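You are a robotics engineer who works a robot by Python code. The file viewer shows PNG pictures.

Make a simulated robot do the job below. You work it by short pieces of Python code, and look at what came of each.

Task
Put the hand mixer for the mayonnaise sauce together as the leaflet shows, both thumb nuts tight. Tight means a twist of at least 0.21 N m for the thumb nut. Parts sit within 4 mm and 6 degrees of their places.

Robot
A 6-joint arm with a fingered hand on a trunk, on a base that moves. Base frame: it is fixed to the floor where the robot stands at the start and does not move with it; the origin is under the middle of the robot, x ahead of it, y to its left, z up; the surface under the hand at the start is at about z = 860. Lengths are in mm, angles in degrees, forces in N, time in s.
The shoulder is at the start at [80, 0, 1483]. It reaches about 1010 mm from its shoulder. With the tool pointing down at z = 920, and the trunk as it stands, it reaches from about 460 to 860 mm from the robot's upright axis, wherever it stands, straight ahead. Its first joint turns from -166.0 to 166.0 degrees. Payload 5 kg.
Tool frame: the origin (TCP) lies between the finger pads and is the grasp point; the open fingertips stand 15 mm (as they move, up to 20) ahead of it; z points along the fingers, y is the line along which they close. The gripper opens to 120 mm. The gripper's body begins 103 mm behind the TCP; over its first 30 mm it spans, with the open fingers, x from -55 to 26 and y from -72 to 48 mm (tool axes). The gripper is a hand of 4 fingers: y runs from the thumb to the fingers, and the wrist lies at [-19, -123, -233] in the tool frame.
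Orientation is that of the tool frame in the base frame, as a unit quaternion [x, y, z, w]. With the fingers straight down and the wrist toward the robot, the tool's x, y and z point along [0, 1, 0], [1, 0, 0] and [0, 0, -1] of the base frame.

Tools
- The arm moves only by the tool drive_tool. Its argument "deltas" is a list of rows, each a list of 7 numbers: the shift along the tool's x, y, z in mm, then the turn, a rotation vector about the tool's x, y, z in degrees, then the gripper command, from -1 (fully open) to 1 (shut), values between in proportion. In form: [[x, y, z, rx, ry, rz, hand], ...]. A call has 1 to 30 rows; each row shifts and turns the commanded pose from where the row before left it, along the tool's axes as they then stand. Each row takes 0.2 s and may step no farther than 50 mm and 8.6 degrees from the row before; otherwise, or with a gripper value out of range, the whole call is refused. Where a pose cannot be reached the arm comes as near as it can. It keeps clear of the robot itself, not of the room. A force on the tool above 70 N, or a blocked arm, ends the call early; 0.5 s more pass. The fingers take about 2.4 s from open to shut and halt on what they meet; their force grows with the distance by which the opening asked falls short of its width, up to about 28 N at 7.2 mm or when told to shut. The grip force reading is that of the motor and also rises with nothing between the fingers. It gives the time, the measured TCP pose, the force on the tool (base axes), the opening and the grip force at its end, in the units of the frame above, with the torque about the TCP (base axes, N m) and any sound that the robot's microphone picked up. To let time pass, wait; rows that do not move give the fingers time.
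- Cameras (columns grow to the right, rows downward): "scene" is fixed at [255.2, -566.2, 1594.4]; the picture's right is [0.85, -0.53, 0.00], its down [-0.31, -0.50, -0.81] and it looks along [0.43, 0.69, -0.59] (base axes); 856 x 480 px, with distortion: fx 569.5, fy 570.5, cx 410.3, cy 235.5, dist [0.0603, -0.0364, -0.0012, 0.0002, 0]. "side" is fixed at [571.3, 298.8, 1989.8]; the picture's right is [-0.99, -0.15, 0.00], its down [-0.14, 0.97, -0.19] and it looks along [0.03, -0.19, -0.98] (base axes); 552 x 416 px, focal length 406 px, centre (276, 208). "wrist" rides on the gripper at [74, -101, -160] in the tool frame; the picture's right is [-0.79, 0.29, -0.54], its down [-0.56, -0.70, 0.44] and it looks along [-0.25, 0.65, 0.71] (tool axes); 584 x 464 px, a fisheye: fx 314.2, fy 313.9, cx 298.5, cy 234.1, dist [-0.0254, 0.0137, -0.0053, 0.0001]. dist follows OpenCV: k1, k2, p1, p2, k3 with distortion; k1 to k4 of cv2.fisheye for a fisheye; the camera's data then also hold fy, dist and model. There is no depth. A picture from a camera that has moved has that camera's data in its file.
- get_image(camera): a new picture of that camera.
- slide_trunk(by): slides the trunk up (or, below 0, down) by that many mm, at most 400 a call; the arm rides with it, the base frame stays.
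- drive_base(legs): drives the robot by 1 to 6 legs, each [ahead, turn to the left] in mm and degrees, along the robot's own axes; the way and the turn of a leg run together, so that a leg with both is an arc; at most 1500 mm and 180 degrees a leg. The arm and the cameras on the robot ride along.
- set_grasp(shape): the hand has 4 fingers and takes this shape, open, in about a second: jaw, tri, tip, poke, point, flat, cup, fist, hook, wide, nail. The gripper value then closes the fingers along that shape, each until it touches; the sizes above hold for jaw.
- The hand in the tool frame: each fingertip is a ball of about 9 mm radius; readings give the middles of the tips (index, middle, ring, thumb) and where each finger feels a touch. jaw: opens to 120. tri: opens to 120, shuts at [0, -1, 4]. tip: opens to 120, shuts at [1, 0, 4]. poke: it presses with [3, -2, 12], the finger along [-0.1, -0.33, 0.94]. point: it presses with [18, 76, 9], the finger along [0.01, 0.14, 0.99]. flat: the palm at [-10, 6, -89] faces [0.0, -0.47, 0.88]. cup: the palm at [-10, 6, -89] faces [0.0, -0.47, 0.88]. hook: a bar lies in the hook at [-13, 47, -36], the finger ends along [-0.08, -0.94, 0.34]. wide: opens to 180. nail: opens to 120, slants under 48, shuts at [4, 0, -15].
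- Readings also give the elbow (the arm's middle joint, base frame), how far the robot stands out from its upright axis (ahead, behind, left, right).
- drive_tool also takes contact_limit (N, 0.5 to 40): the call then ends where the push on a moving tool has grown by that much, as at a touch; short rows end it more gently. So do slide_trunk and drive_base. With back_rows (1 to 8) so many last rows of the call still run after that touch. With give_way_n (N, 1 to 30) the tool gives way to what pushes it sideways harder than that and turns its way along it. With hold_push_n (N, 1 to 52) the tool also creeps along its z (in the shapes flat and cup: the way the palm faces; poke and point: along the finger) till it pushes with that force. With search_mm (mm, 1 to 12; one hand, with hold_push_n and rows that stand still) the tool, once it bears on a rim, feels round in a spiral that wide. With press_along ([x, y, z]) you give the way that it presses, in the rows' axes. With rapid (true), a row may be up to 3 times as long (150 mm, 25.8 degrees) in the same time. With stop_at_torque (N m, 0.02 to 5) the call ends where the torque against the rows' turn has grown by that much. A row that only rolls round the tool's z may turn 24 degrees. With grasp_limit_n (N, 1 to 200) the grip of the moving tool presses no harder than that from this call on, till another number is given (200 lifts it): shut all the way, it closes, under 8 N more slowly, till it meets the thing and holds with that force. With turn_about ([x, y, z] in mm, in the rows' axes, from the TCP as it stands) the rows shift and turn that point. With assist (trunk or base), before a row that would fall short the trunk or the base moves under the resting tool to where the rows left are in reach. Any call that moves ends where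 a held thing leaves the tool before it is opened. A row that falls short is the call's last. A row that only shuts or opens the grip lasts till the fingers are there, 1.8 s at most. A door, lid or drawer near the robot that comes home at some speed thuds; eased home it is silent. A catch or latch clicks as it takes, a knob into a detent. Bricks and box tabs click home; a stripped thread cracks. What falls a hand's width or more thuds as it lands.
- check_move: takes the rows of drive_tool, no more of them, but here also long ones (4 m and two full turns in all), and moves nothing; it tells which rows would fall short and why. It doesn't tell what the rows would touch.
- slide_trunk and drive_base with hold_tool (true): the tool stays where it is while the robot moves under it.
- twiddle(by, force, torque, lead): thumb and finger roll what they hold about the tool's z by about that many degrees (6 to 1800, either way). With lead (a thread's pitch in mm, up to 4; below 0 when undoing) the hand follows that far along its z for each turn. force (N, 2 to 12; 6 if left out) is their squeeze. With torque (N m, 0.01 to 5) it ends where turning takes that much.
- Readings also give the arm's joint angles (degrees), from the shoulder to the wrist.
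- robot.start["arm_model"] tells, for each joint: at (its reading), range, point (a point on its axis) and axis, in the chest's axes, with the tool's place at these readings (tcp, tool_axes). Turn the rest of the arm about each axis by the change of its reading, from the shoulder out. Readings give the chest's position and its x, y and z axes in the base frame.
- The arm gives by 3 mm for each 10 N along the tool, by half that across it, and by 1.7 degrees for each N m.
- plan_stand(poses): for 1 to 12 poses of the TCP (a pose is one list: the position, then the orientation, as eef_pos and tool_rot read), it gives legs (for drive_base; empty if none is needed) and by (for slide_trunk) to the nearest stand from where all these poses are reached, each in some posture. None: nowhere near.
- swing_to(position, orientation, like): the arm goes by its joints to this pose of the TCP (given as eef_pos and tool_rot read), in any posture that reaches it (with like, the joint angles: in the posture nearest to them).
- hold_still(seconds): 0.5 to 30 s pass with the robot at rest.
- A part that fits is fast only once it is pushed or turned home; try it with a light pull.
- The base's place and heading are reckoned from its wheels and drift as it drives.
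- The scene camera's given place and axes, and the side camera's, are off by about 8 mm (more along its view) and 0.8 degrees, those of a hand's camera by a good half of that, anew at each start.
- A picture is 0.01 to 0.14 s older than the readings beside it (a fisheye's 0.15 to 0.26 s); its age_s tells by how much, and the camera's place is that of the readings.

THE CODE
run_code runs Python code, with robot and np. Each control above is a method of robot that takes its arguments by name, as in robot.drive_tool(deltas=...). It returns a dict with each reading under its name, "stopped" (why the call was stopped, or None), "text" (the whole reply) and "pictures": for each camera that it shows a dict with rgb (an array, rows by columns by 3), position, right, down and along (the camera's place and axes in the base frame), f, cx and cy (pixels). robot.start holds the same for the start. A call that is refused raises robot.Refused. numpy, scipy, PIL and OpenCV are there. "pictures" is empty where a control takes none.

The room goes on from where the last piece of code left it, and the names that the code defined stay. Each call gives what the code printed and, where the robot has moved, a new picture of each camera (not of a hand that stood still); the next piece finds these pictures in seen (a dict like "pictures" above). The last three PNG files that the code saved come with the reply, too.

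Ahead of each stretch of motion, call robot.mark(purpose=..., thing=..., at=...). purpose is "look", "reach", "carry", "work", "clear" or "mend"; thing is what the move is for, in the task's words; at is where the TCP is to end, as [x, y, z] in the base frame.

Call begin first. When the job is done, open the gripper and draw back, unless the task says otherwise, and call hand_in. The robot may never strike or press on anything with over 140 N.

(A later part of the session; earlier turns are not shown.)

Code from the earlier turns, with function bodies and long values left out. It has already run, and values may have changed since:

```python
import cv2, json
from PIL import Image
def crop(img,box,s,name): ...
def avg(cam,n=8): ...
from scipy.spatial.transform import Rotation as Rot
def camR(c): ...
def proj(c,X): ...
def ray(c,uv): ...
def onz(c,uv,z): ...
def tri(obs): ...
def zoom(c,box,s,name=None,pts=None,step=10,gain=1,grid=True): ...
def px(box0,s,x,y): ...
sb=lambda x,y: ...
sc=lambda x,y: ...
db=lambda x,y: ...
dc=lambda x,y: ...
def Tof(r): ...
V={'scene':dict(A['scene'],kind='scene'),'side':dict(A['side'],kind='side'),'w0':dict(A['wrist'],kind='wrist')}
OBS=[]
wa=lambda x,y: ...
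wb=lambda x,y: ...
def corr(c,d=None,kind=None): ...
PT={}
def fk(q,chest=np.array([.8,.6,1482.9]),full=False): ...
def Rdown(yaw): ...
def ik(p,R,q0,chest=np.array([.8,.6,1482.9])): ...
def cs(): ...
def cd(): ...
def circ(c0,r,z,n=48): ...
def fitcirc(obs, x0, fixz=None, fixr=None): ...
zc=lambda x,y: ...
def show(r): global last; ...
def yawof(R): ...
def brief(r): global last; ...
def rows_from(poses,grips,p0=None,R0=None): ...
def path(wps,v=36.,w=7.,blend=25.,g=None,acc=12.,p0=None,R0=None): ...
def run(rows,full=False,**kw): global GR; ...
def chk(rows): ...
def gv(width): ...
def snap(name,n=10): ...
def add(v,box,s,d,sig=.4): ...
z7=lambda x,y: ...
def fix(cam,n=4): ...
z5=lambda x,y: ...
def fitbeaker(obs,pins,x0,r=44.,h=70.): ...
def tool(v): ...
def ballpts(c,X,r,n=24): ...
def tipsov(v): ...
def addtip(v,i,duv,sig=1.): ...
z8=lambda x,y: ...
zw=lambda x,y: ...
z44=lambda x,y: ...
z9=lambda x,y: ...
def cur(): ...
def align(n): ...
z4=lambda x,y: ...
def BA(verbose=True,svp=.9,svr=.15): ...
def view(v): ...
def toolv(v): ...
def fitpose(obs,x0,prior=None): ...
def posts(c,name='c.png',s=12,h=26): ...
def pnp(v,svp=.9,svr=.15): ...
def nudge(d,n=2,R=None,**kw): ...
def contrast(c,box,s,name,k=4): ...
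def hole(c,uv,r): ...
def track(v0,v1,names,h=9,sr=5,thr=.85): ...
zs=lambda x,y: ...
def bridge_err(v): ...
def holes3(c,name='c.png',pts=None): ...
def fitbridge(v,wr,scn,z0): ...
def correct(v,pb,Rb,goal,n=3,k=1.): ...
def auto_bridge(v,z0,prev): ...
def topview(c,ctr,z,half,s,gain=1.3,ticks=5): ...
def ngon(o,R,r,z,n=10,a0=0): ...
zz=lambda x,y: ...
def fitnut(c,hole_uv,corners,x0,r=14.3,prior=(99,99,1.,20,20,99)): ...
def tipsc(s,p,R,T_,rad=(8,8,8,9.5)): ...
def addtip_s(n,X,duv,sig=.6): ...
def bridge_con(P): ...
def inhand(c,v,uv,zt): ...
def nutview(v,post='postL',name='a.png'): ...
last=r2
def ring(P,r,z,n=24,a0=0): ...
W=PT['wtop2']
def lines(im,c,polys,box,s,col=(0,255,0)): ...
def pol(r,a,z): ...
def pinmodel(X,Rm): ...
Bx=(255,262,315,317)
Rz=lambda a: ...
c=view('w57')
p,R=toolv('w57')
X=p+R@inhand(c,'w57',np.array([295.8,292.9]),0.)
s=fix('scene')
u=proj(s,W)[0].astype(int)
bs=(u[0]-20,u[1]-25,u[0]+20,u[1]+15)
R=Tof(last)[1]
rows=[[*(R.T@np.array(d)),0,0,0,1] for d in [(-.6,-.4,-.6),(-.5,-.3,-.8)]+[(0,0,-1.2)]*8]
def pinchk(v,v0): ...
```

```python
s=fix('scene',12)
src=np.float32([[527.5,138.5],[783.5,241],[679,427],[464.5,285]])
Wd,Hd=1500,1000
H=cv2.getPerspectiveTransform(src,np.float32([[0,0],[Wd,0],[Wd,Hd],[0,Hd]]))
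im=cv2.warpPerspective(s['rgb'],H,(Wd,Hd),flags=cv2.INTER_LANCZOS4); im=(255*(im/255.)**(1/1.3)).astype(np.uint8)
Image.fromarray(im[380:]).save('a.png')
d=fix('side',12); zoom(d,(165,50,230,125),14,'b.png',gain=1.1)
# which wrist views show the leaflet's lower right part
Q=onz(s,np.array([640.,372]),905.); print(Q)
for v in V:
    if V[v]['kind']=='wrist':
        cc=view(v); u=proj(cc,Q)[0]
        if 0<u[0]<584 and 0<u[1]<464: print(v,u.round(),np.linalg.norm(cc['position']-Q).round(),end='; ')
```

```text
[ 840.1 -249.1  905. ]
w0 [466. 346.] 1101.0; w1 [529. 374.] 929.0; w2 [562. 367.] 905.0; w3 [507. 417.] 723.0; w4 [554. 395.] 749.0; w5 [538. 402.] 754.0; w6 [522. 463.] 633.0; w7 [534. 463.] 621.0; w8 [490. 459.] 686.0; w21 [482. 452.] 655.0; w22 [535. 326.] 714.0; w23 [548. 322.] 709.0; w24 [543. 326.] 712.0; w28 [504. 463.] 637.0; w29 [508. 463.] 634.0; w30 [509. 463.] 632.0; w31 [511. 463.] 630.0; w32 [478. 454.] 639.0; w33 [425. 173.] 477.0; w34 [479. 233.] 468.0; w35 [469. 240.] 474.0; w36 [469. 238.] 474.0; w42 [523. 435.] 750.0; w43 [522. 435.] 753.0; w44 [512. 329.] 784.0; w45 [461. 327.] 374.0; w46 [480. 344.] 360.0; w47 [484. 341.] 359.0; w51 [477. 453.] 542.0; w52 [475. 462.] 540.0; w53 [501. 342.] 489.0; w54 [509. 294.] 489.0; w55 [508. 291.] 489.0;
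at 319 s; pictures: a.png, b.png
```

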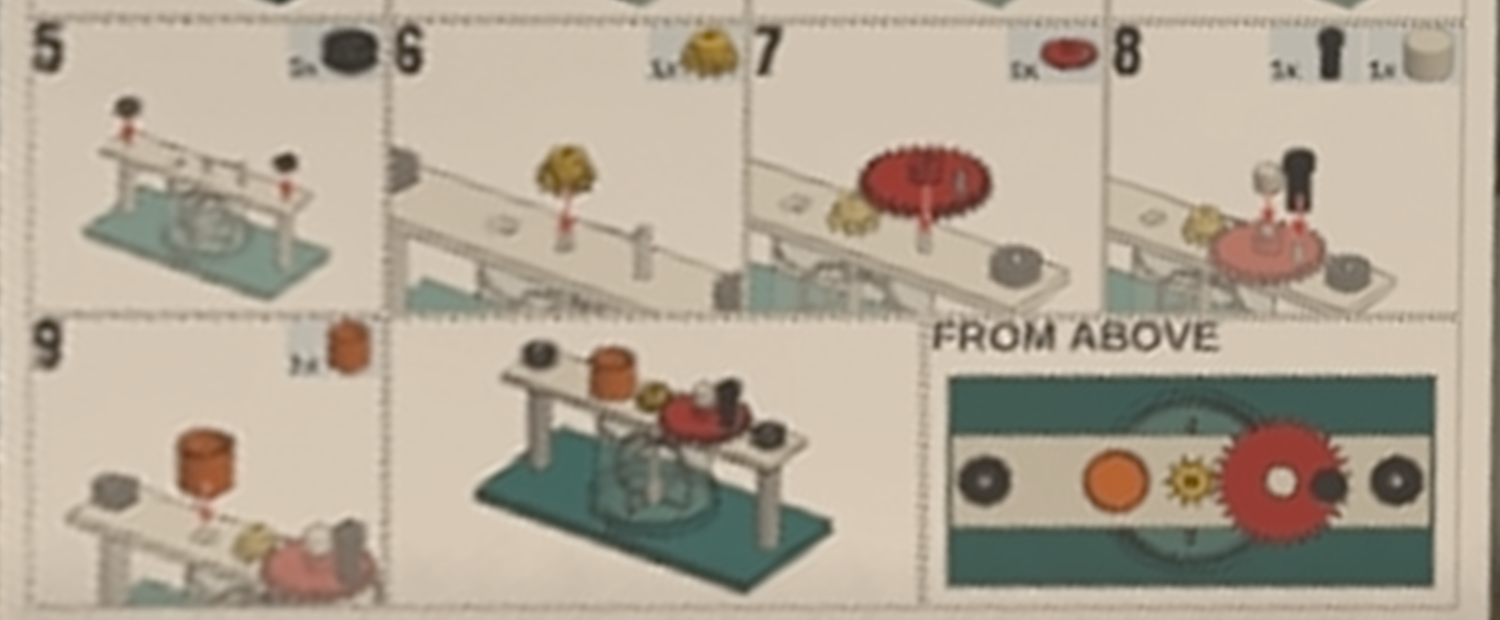

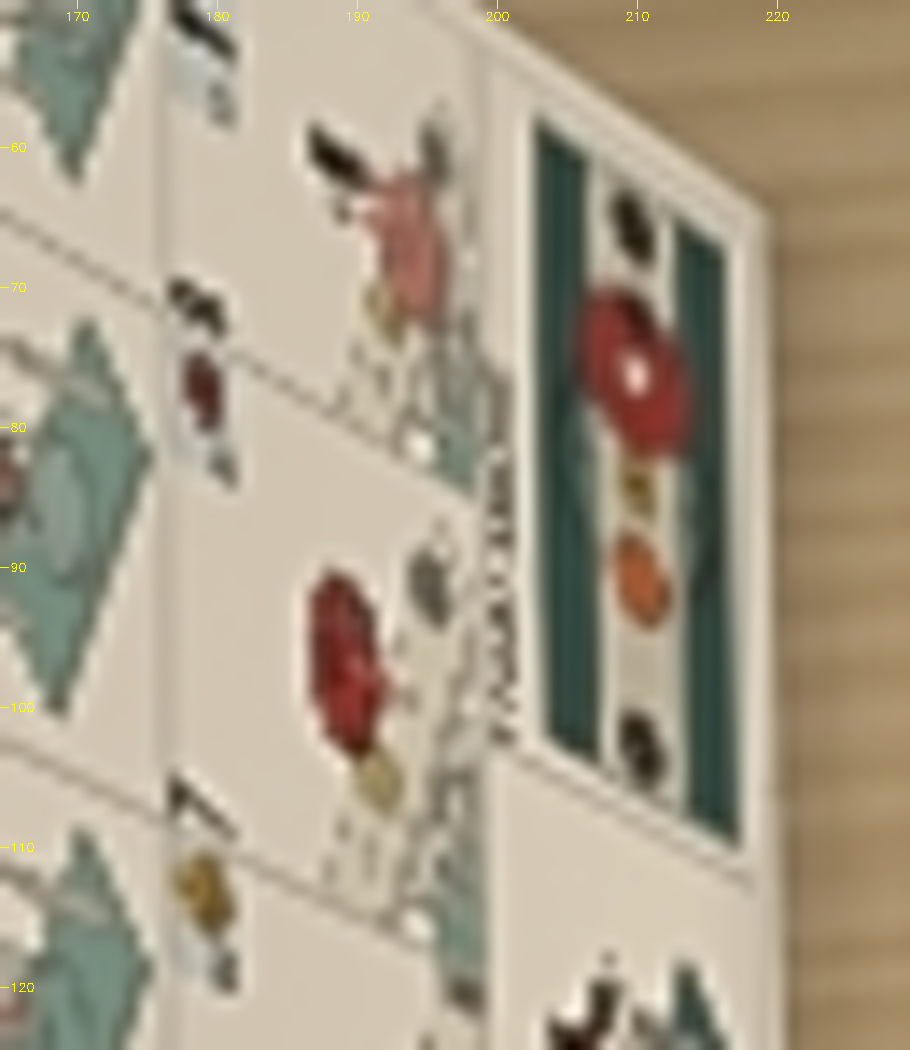

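```python
robot.mark(purpose='clear',thing='pinion',at=[766,265,1020])
r=run([[0,0,0,0,0,0,gv(34)],[0,0,0,0,0,0,gv(34)]])
G=PT['gear']
robot.mark(purpose='reach',thing='gear',at=[643,-47,889])
p0,R0=Tof(last)
rows=path([(p0+[0,0,38],22,gv(34)),((690,110,1015),-15,gv(33)),((G[0]+2,G[1]+6,945),-48,gv(32)),((G[0],G[1],912),-50,gv(32))],v=36,acc=8,blend=22)
print(len(rows)); chk(rows)
r=run(rows)
snap('w60'); c=view('w60')
names=['gear','crank','knob','tNL','tFL','tFR','tNR','bNR','cup','cap']
pts=proj(c,[PT[n] for n in names]); print(dict(zip(names,pts.round(1).tolist())))
Image.fromarray(zoom(c,(0,100,450,464),2.5,pts=pts,gain=1.3,step=20)).save('b.png')
u=proj(c,G)[0].astype(int)
zoom(c,(210,245,330,365),8,'a.png',pts=pts,gain=1.3);print(u)
```

```text
t 321.1 pos [766.9 265.2 990.2] yaw 23.2 tilt [-0.4 -0.2] F [-0.6, -1.0, -0.3] T [0.0, 0.01, 0.01] w 34.7 gf 0.0 stop None
16
every row is in reach
fingertips at the last pose, as now bent (base frame): [[661.0, -68.0, 906.0], [631.0, -52.0, 967.0], [612.0, -64.0, 977.0], [626.0, -28.0, 907.0]]
t 324.7 pos [641.1 -49.9 909.1] yaw -49.7 tilt [ 0.3 -0. ] F [0.3, -1.2, -0.1] T [-0.01, 0.03, -0.01] w 33.6 gf 0.0 stop None
{'gear': [277.1, 303.4], 'crank': [258.3, 271.4], 'knob': [297.1, 487.7], 'tNL': [278.3, 523.6], 'tFL': [91.2, 268.9], 'tFR': [329.4, 174.8], 'tNR': [430.8, 329.2], 'bNR': [1.5, 231.7], 'cup': [361.3, 205.6], 'cap': [382.9, 249.9]}
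[277 303]
at 325 s; pictures: scene, wrist, side, b.png, a.png
```

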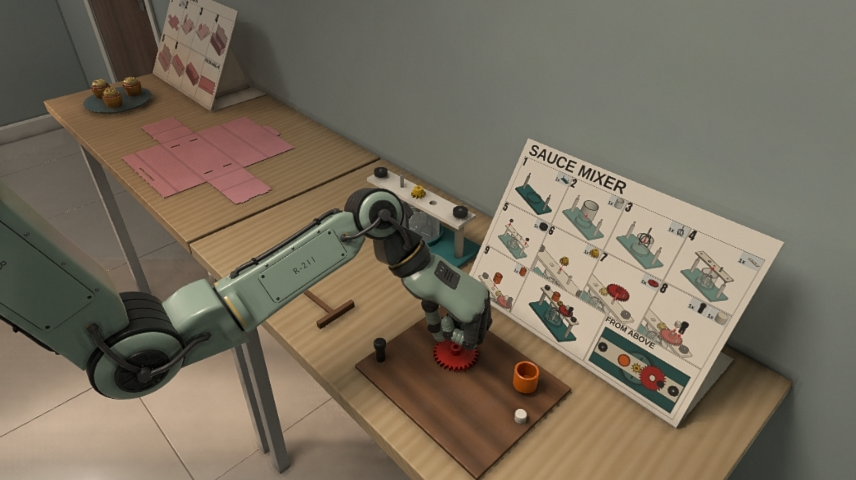

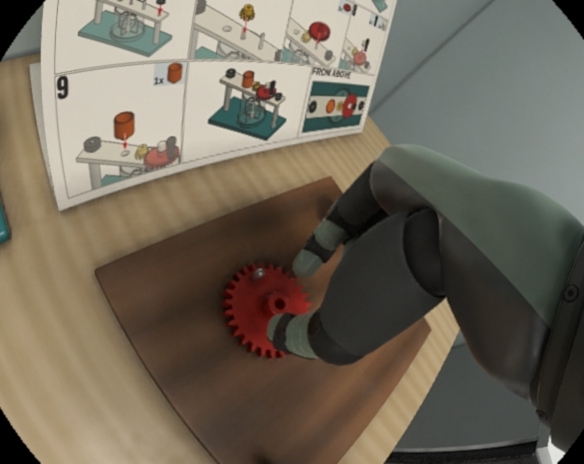

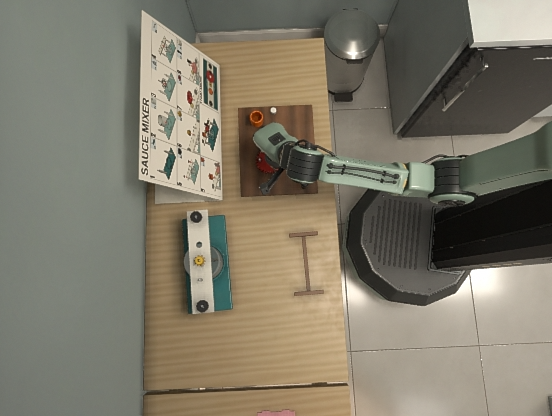

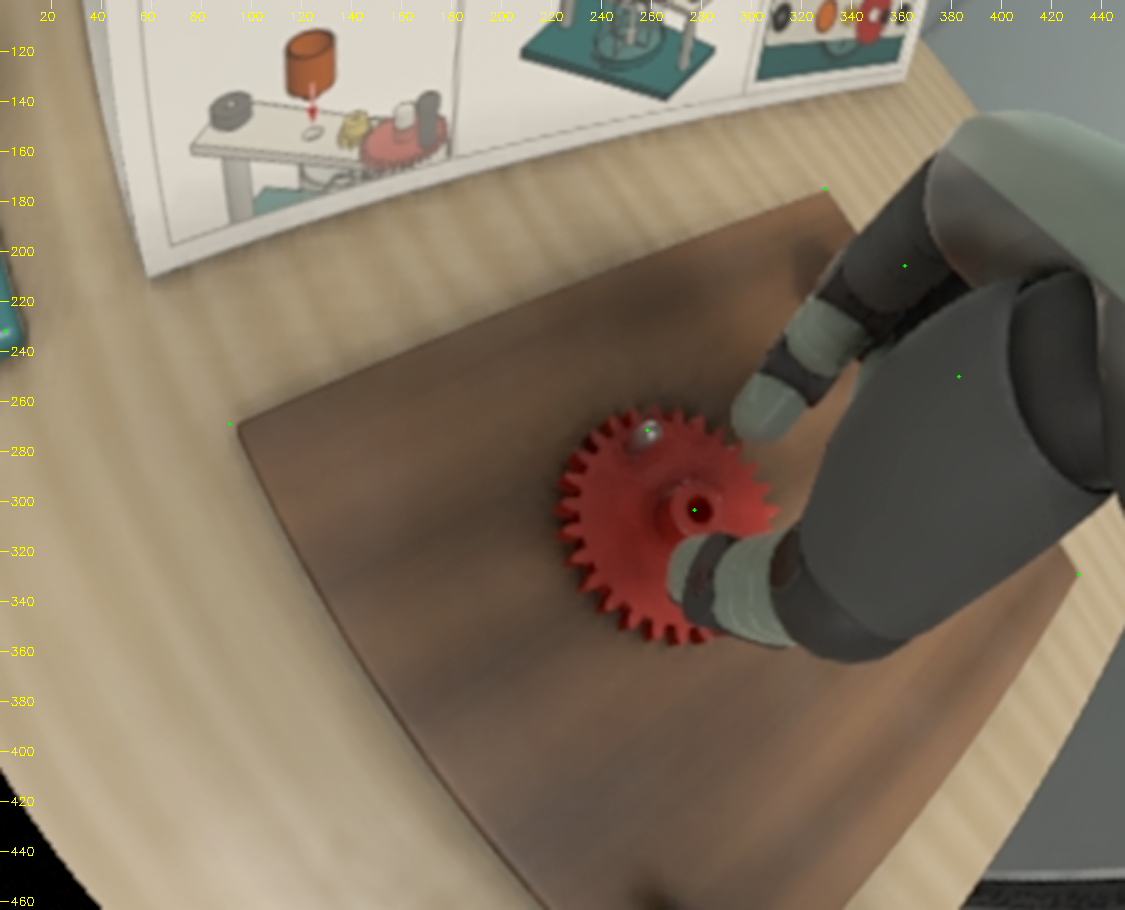

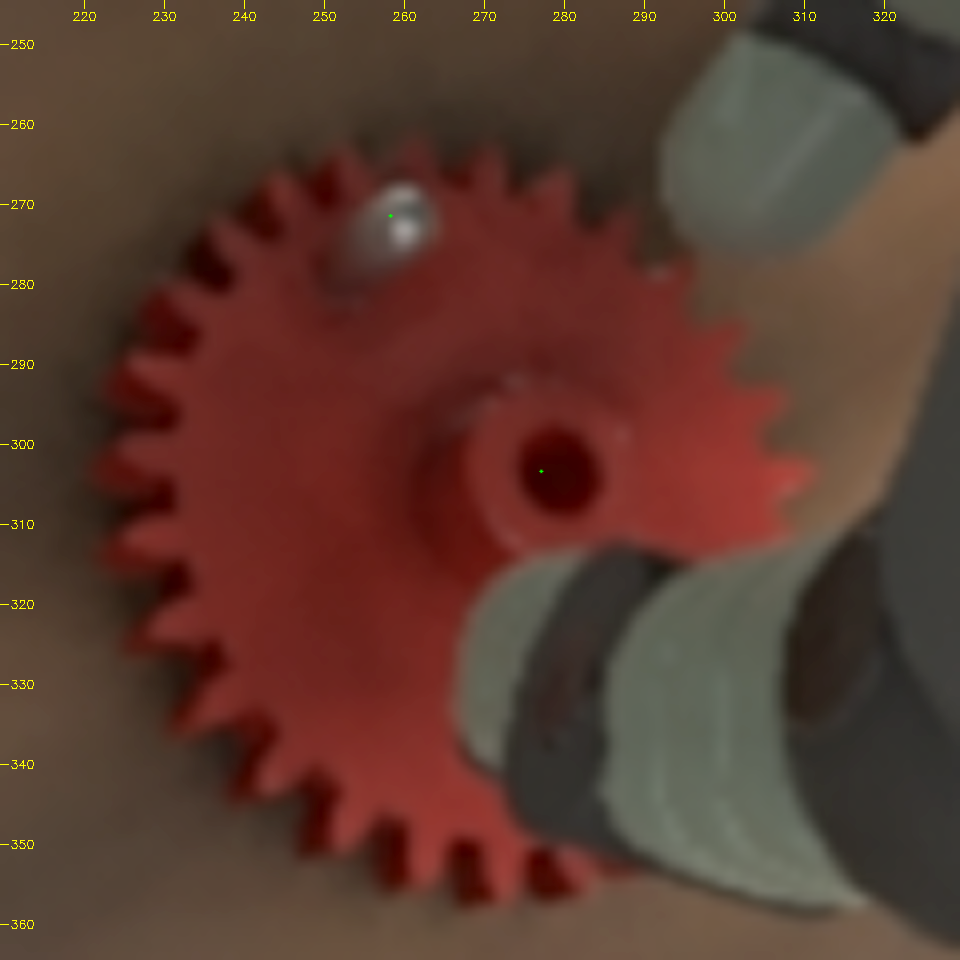

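```python
add('w60',(210,245),8,{'gear':(561,471,.3),'crank':(407,207,.6)})
add('w60',(0,100),2.5,{'tFL':(236,427,.7),'tFR':(828,191,.7),'tNR':(1078,574,.7)})
BA(['gear','crank','cap','cup','tFR','tFL','knob'])
c=view('w60'); p,R=toolv('w60'); G=PT['gear'].copy(); print(p,Tof(last)[0],(G-p)@R,(PT['crank']-p)@R)
d=PT['crank']-G; print('crank dir',np.degrees(np.arctan2(d[1],d[0])),np.hypot(d[0],d[1]))
for q in [(816,473),(787,395),(747,322),(692,260),(630,208),(563,168),(492,145),(415,135),(345,143),(275,170),(215,213),(165,280),(130,355),(118,440),(125,530),(150,615),(198,697),(262,768),(340,830),(423,870),(505,885)]:
    X=onz(c,px((210,245),8,*q),G[2]-12)-G; print(np.hypot(X[0],X[1]).round(1),np.degrees(np.arctan2(X[1],X[0])).round(1),end=' | ')
def gearmodel(X,Rm,N=28,Rt=37.4):
    L=[[pol(9,a,0) for a in range(0,361,15)],[pol(4.3,a,0) for a in range(0,361,30)],[pol(9,a,-12) for a in range(0,361,15)]]
    L.append([pol(Rt if k%2==0 else Rt-5,k*180/N,-12) for k in range(2*N+1)])
    L.append([pol(26,0,-12),pol(26,0,2.6)])
    return [X+np.array(l)@Rm.T for l in L]
Bg=(210,245,330,365)
Image.fromarray(lines(zoom(c,Bg,8,gain=1.6),c,gearmodel(G,Rz(12)),Bg,8)).save('a.png')
zoom(c,(40,0,400,215),4,'b.png',grid=False);
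```

```text
wrist [1.58, 2.18, -2.75, -0.03, 0.18, -0.09]
cap [ 651.7 -199.3  881.7] [0.6 0.6 0.8]
crank [668.  -41.9 890.3] [0.6 0.5 0.7]
cup [ 693.8 -159.3  910.8] [0.8 0.7 1. ]
gear [642.2 -47.2 887.9] [0.5 0.4 0.7]
knob [532.8  11.4 909.2] [0.5 0.4 0.6]
tFL [704.6  65.8 866.7] [0.5 0.4 0.7]
tFR [ 756.6 -197.1  866.7] [0.7 0.7 0.7]
side rms 0.38 [0] [('postL', [-1.1, 0.2]), ('postR', [-1.1, -0.7])]
w37 rms 1.01 [0.56, 0.62, -0.75, 0.05, 0.01, -0.06] [('cNL', [2.7, -1.7])]
w42 rms 0.61 [1.88, 1.95, 0.87, -0.11, -0.04, 0.02] [('cNL', [0.3, 1.3])]
[641.6 -48.6 909.8] [641.1 -49.9 909.1] [ 1.3 -0.7 21.9] [24.3 11.9 19.6]
crank dir 11.658213907895622 26.27944557130726
37.2 -103.9 | 37.0 -90.8 | 37.2 -77.7 | 36.8 -64.6 | 36.8 -51.7 | 37.0 -39.0 | 36.9 -26.6 | 37.1 -13.5 | 37.2 -1.5 | 37.2 11.4 | 37.2 23.8 | 37.0 37.4 | 37.2 50.1 | 36.9 62.6 | 36.7 75.1 | 36.5 87.0 | 35.9 99.7 | 35.4 112.8 | 35.4 126.9 | 35.5 140.5 | 35.5 153.5 |
at 325 s; pictures: a.png, b.png
```

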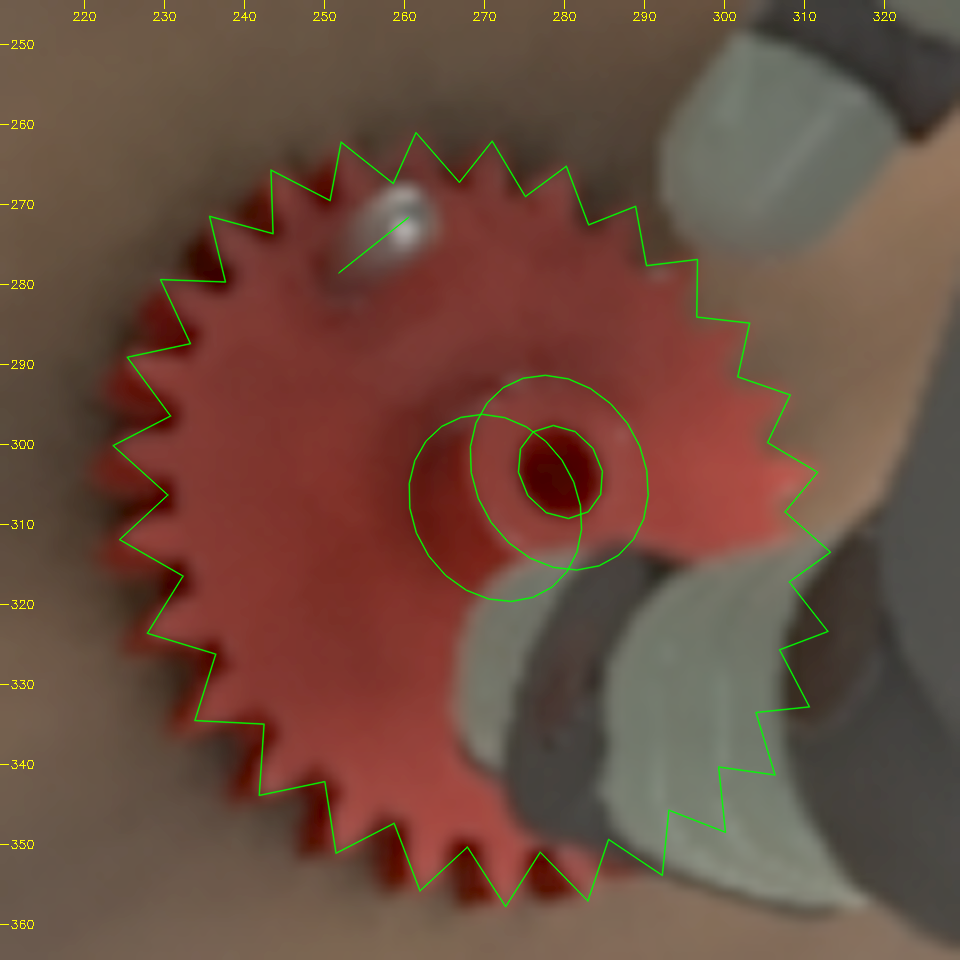

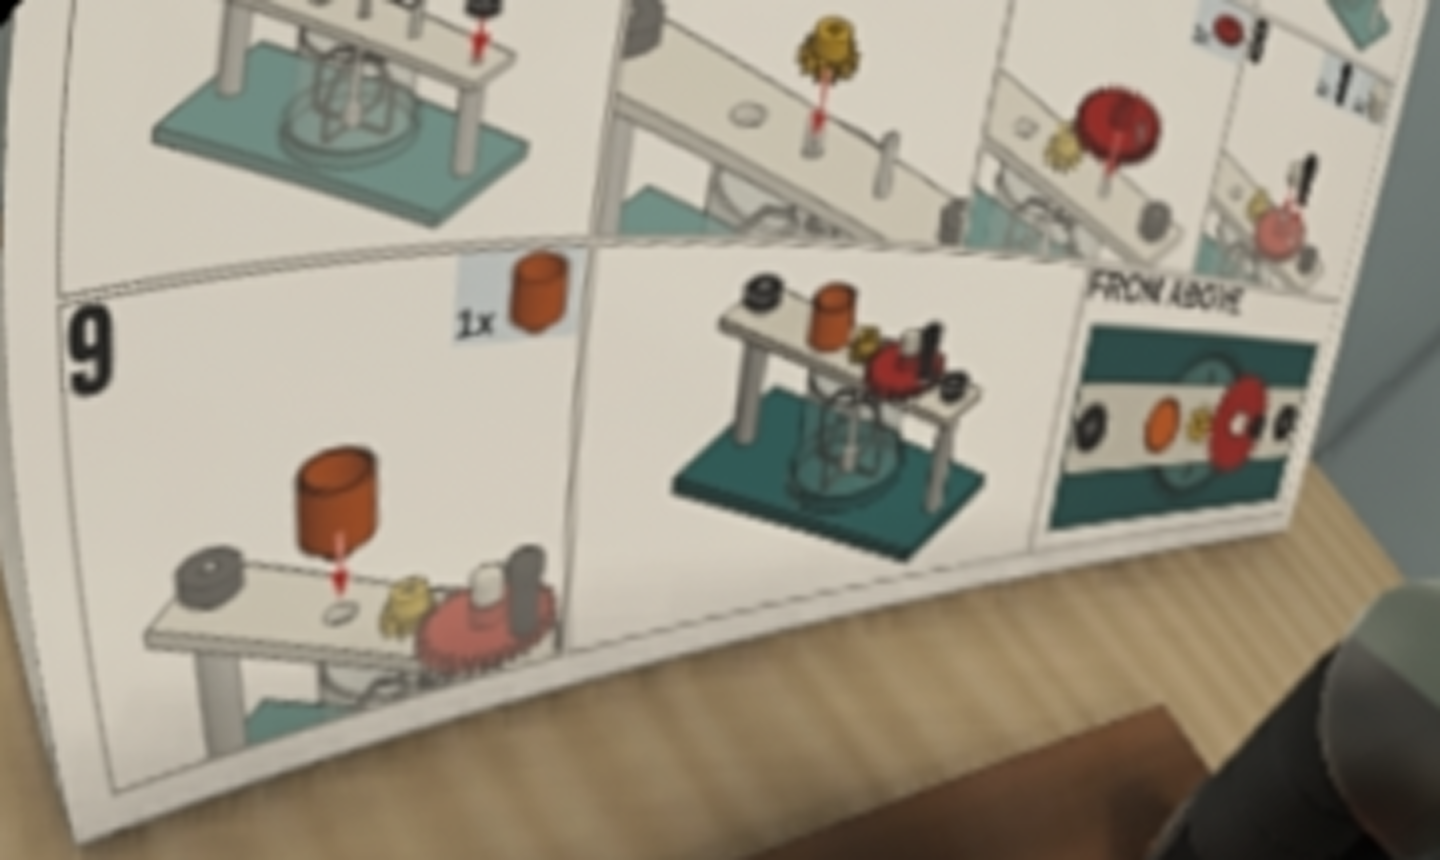

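```python
Rx=lambda a:Rot.from_euler('x',a,degrees=True).as_matrix()
p0,R0=Tof(last); Rg=Rdown(-50)@Rx(-2.7)
dlt=G-Rg@np.array([.9,-.6,0.8])-p
print(dlt)
rows=path([(p0+dlt*[1,1,.7],Rg),(p0+dlt,Rg)],v=4,acc=1.5,blend=4,w=2)
r=run(rows,contact_limit=2.)
snap('w61'); track('w60','w61',['gear','crank','tFL','tFR','tNR','f_leaf'],h=8,sr=6)
c=view('w61'); p,R=toolv('w61'); print(p,Tof(last)[0],(G-p)@R,last['fingertips'],last.get('touch'))
Bg=(220,230,340,350)
Image.fromarray(lines(zoom(c,Bg,8,gain=1.6),c,gearmodel(G,Rz(11.5)),Bg,8)).save('a.png')
```

```text
[  0.3   0.4 -21.1]
t 326.9 pos [643.6 -48.8 893.5] yaw -50.1 tilt [ 1.7 -2.1] F [-0.3, -0.2, 0.0] T [0.0, 0.03, 0.02] w 33.3 gf 0.1 stop stopped in row 8: the force on the tool changed by as much as was asked; the commanded pose now lies on the row's line, as far along as the tool got
gear 0.95 [ 2.  -1.5]; crank 0.93 [ 0.8 -1. ]; tFL 1.00 [ 0.  -1.2]; tFR 0.99 [ 0.8 -0.8]; tNR 1.00 [ 1.5 -1. ]; f_leaf 0.98 [-1. -6.]; 
w61 [-1.99, 0.96, 1.84, -0.01, -0.16, 0.23] [-1.   0.3  2.3 -2.4 -1.9 -4.1  1.2 -1.6 -1.5  2.2  0.8  6.7]
[643.1 -49.2 890.7] [643.6 -48.8 893.5] [ 0.7 -2.2  2.7] [[0.9, 26.1, 5.3], [-12.2, -5.1, -55.0], [-32.7, -8.3, -65.5], [0.0, -26.3, 3.6]] [None, None, None, [4.9, -30.0, 15.1]]
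at 327 s; pictures: scene, wrist, side, a.png
```

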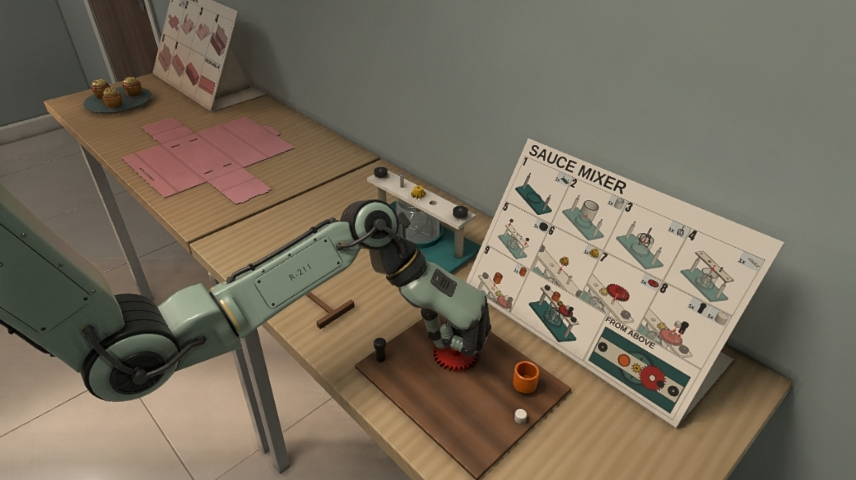

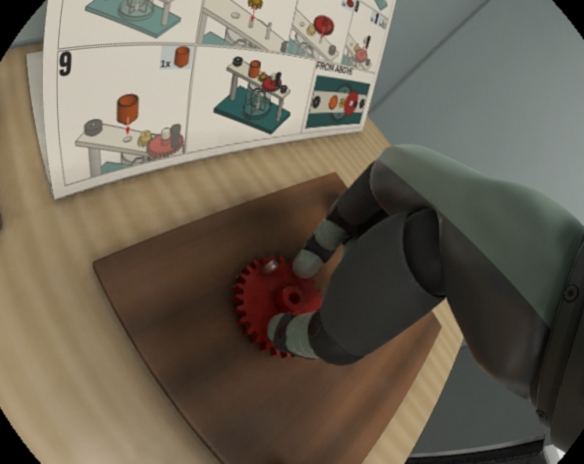

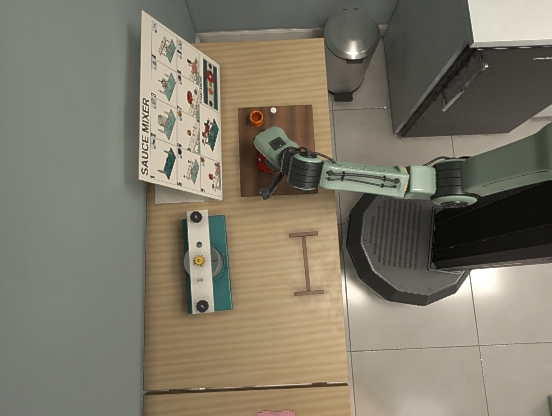

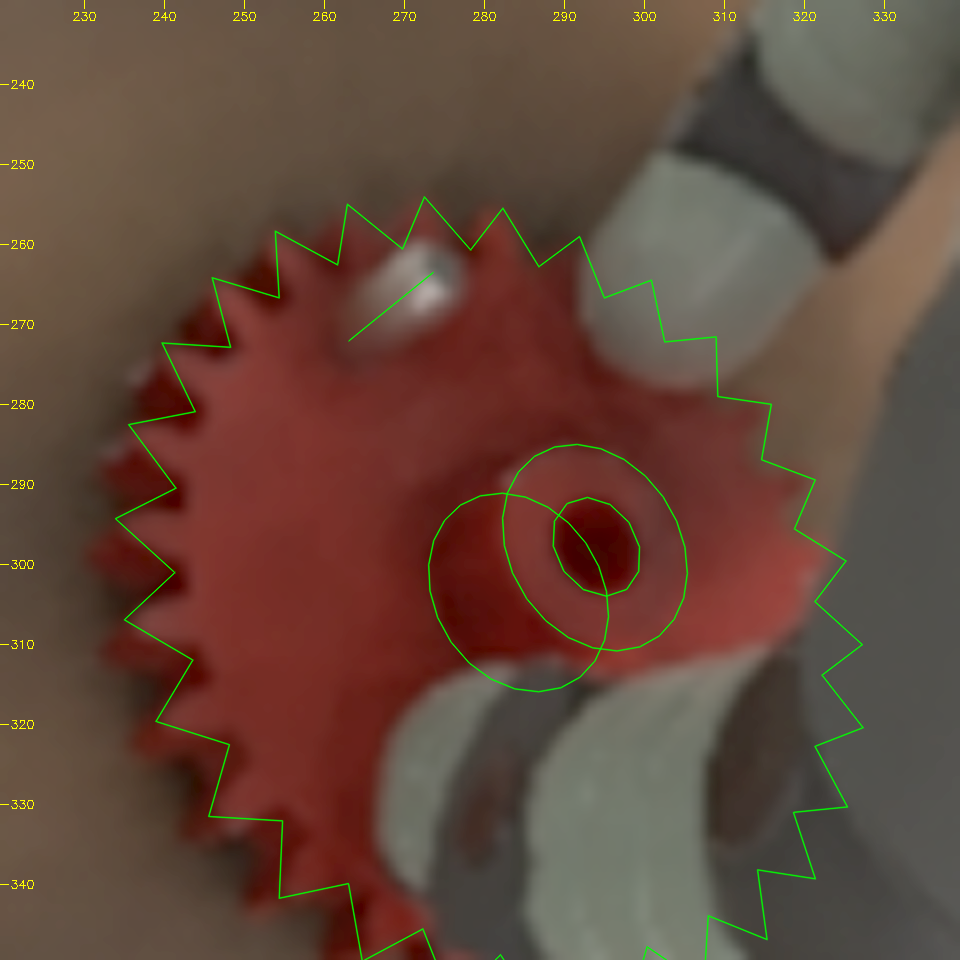

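```python
track('w60','w61',['gear','crank','tFL','tFR','tNR'],h=8,sr=6)
OBS[:]=[o for o in OBS if not (o[0]=='w61' and o[1]=='f_leaf')]
c=pnp('w61'); p,R=toolv('w61'); print(p,Tof(last)[0],(G-p)@R)
for t in [last['fingertips'][0],last['fingertips'][3],last['touch'][3]]: print((p+R@np.array(t)).round(1))
Image.fromarray(lines(zoom(c,Bg,8,gain=1.6),c,gearmodel(G,Rz(11.5)),Bg,8)).save('a.png')
s=fix('scene',8); u=proj(s,G)[0].astype(int); zoom(s,(u[0]-40,u[1]-35,u[0]+40,u[1]+30),12,'b.png',gain=1.8)
s0=cs(); bb=(u[0]-30,u[1]-20,u[0]+30,u[1]+30); Image.fromarray(lines(zoom(s0,bb,16,gain=1.5),s0,gearmodel(G,Rz(11.5)),bb,16)).save('c.png')
```

```text
gear 0.95 [0.2 0. ]; crank 0.93 [-0.8  0.8]; tFL 1.00 [0.5 1.5]; tFR 0.99 [-0.5  0.5]; tNR 1.00 [ 0.5 -0.8]; 
w61 [-1.99, 0.95, 1.89, -0.0, -0.17, 0.23] [ 0.6  6.7 -0.8  0.1  2.  -2.1 -1.7 -4.2  1.3 -1.5 -1.5  2.2]
w61 [-0.81, 0.62, 0.89, -0.01, 0.04, -0.11] [-1.6  0.7  1.  -0.6  0.7  0.3  0.3 -0.7 -0.4  0.4]
[643.  -48.8 891.6] [643.6 -48.8 893.5] [ 0.4 -1.9  3.7]
[660.6 -68.4 887.5]
[626.3 -28.8 886.9]
[628.  -23.2 875.2]
at 327 s; pictures: a.png, b.png, c.png
```

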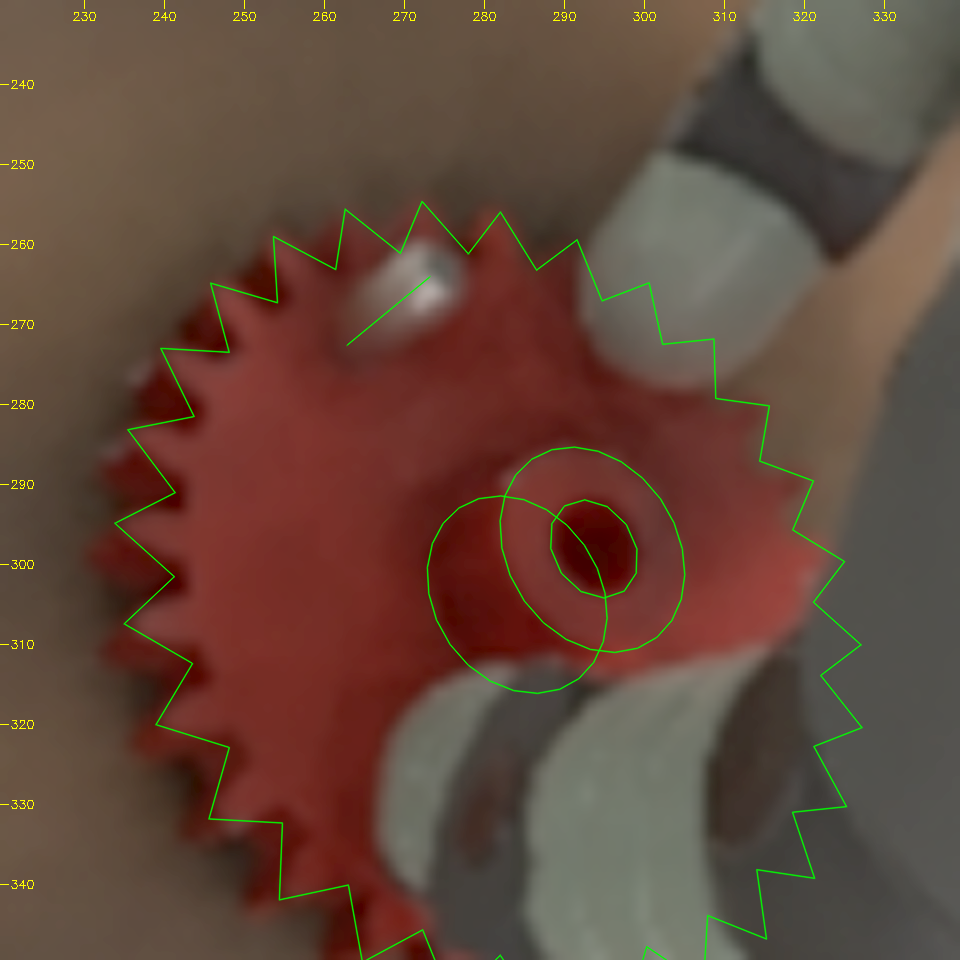

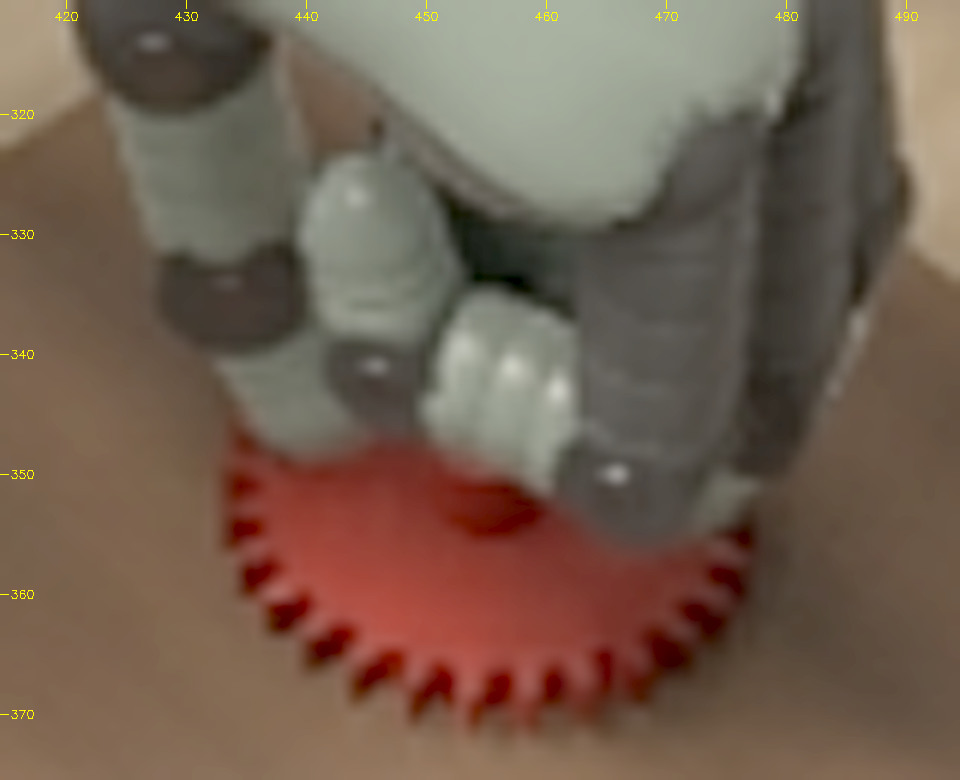

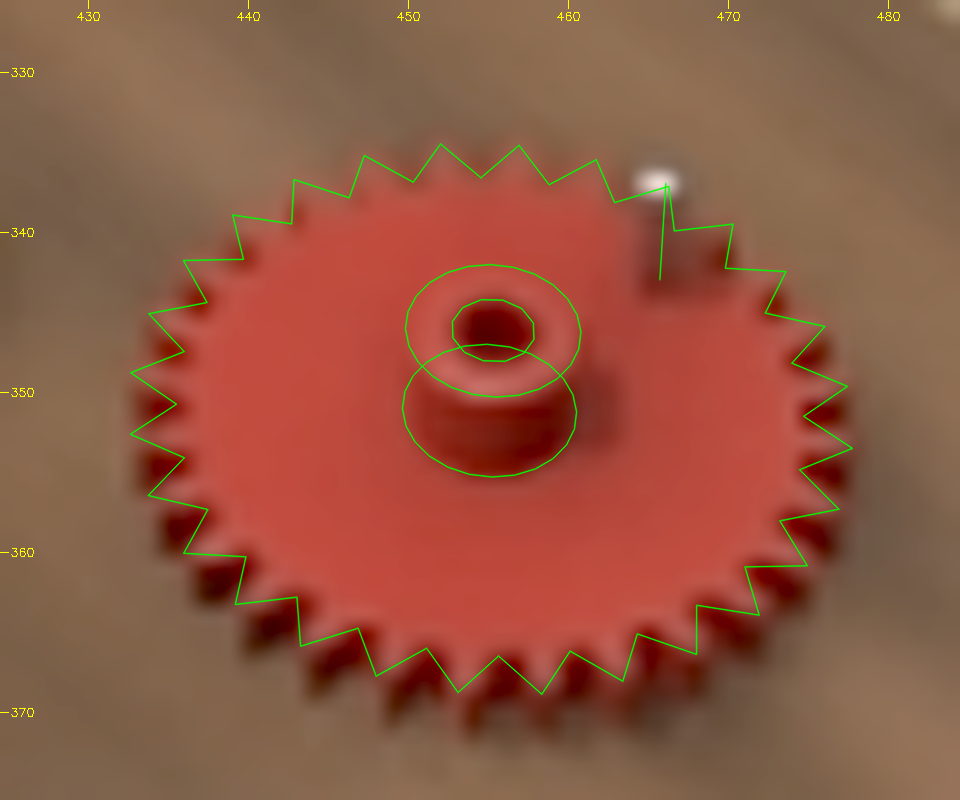

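```python
r=run([[0,-.6,0,1.,0,0,gv(29)],[0,-.6,0,1.,0,0,gv(25)],[0,0,0,0,0,0,gv(23)],[0,0,0,0,0,0,gv(23)]],hold_push_n=2)
print(last['fingertips'],last.get('touch'))
r=run([[0,0,0,0,0,0,1]]*3,grasp_limit_n=7)
print(last['fingertips'],last.get('touch'))
snap('w62'); track('w61','w62',['tFL','tFR','tNR'],h=8,sr=6)
c=view('w62'); p,R=toolv('w62'); print(p,Tof(last)[0],(G-p)@R)
Image.fromarray(lines(zoom(c,Bg,8,gain=1.8),c,gearmodel(G,Rz(11.5)),Bg,8)).save('a.png')
```

```text
t 328.4 pos [643.6 -47.9 892.2] yaw -50.0 tilt [ 0.7 -0.5] F [0.1, 0.5, 2.7] T [0.01, 0.01, 0.0] w 18.9 gf 0.0 stop None
[[2.1, 19.0, 4.9], [-10.3, -4.3, -55.3], [-32.7, -8.3, -65.5], [0.0, -19.9, 3.1]] [[5.1, 21.6, 16.1], None, None, [4.5, -24.8, 15.3]]
t 329.5 pos [643.5 -47.9 892. ] yaw -50.0 tilt [ 0.7 -0.5] F [0.0, 0.5, 2.3] T [-0.01, -0.05, -0.01] w 12.8 gf 7.1 stop None
[[2.4, 14.2, 6.0], [-11.1, -3.8, -59.0], [-32.6, -7.6, -69.1], [-0.2, -17.0, 3.2]] [[2.5, 9.7, 8.5], None, None, [-0.5, -9.9, 4.0]]
tFL 1.00 [-1.2 -0.8]; tFR 1.00 [-0.2 -0.8]; tNR 1.00 [0.5 0. ]; 
w62 [1.02, 0.05, 1.25, 0.0, 0.02, -0.01] [ 0.1  0.1  0.5  0.4 -0.6 -0.5]
[643.1 -47.9 890.8] [643.5 -47.9 892. ] [-0.2 -1.   2.9]
at 329 s; pictures: scene, wrist, side, a.png
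```

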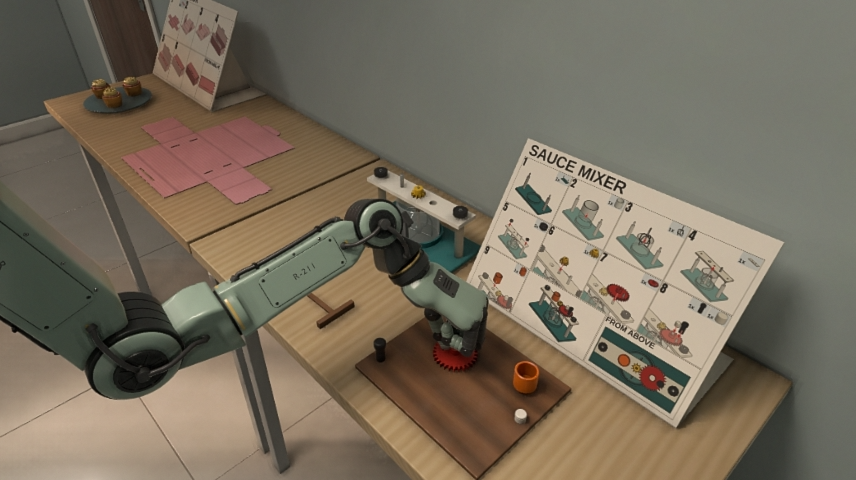

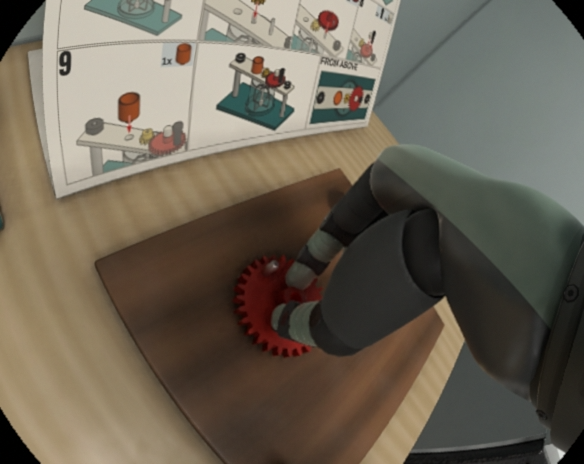

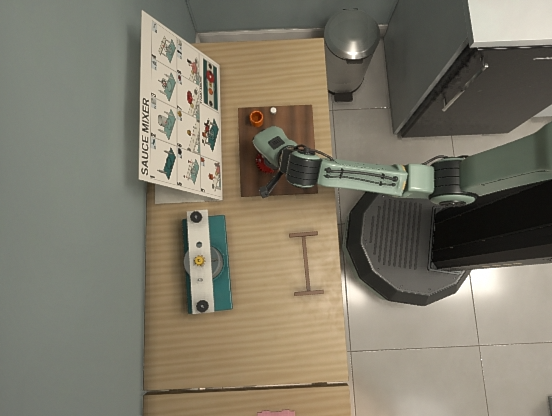

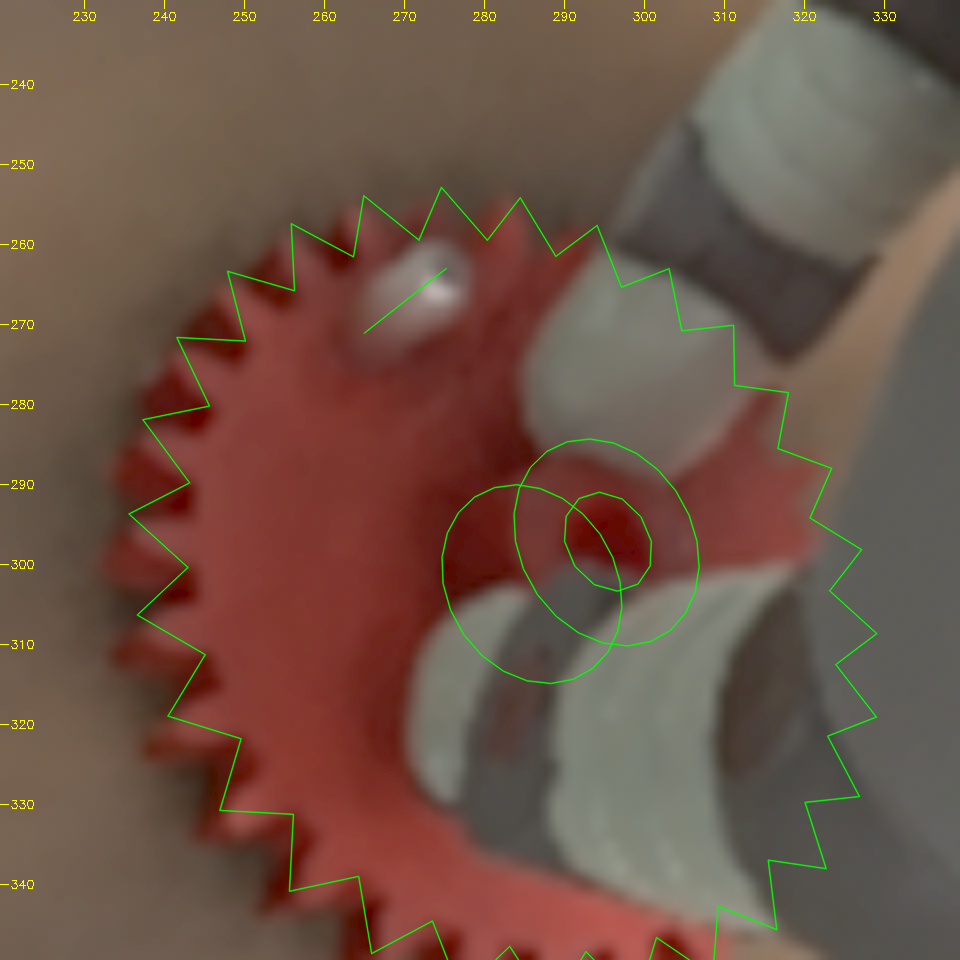

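```python
robot.mark(purpose='carry',thing='gear',at=[755,312,995])
R=Tof(last)[1]
r=run([[*(R.T@np.array([0,0,k])),0,0,0,1] for k in (1,2,2.5,2.5)]+[[0,0,0,0,0,0,1]]*2)
print(last['fingertips'],last.get('touch'),last.get('mean force'))
snap('w63'); track('w62','w63',['tFL','tFR','tNR'],h=8,sr=6)
c=view('w63'); p3,R3=toolv('w63'); print(p3,Tof(last)[0])
Gh=(G-p)@R; X=p3+R3@Gh
Image.fromarray(np.hstack([zoom(view('w62'),Bg,6,gain=1.8),zoom(c,Bg,6,gain=1.8)])).save('a.png')
s=fix('scene',8); zoom(s,(u[0]-40,u[1]-35,u[0]+40,u[1]+30),12,'b.png',gain=1.8);
```

```text
t 330.8 pos [643.3 -47.3 898.1] yaw -50.0 tilt [ 0.6 -0.6] F [0.4, 0.8, -0.9] T [0.03, -0.02, -0.02] w 12.0 gf 7.0 stop None
[[2.4, 14.2, 6.0], [-11.0, -3.8, -69.0], [-32.7, -6.0, -78.2], [-0.2, -17.0, 3.2]] [[2.5, 6.7, 4.0], None, None, [0.7, -9.8, 3.3]] [0.02, 0.21, -0.11]
tFL 1.00 [-0.2 -2.2]; tFR 1.00 [ 0.8 -1.5]; tNR 1.00 [ 0.5 -0.8]; 
w63 [0.07, 0.38, 0.2, 0.1, 0.06, 0.1] [ 0.2  0.2 -0.4  0.4  0.1 -0.3]
[642.2 -47.3 896.3] [643.3 -47.3 898.1]
at 331 s; pictures: scene, wrist, side, a.png, b.png
```

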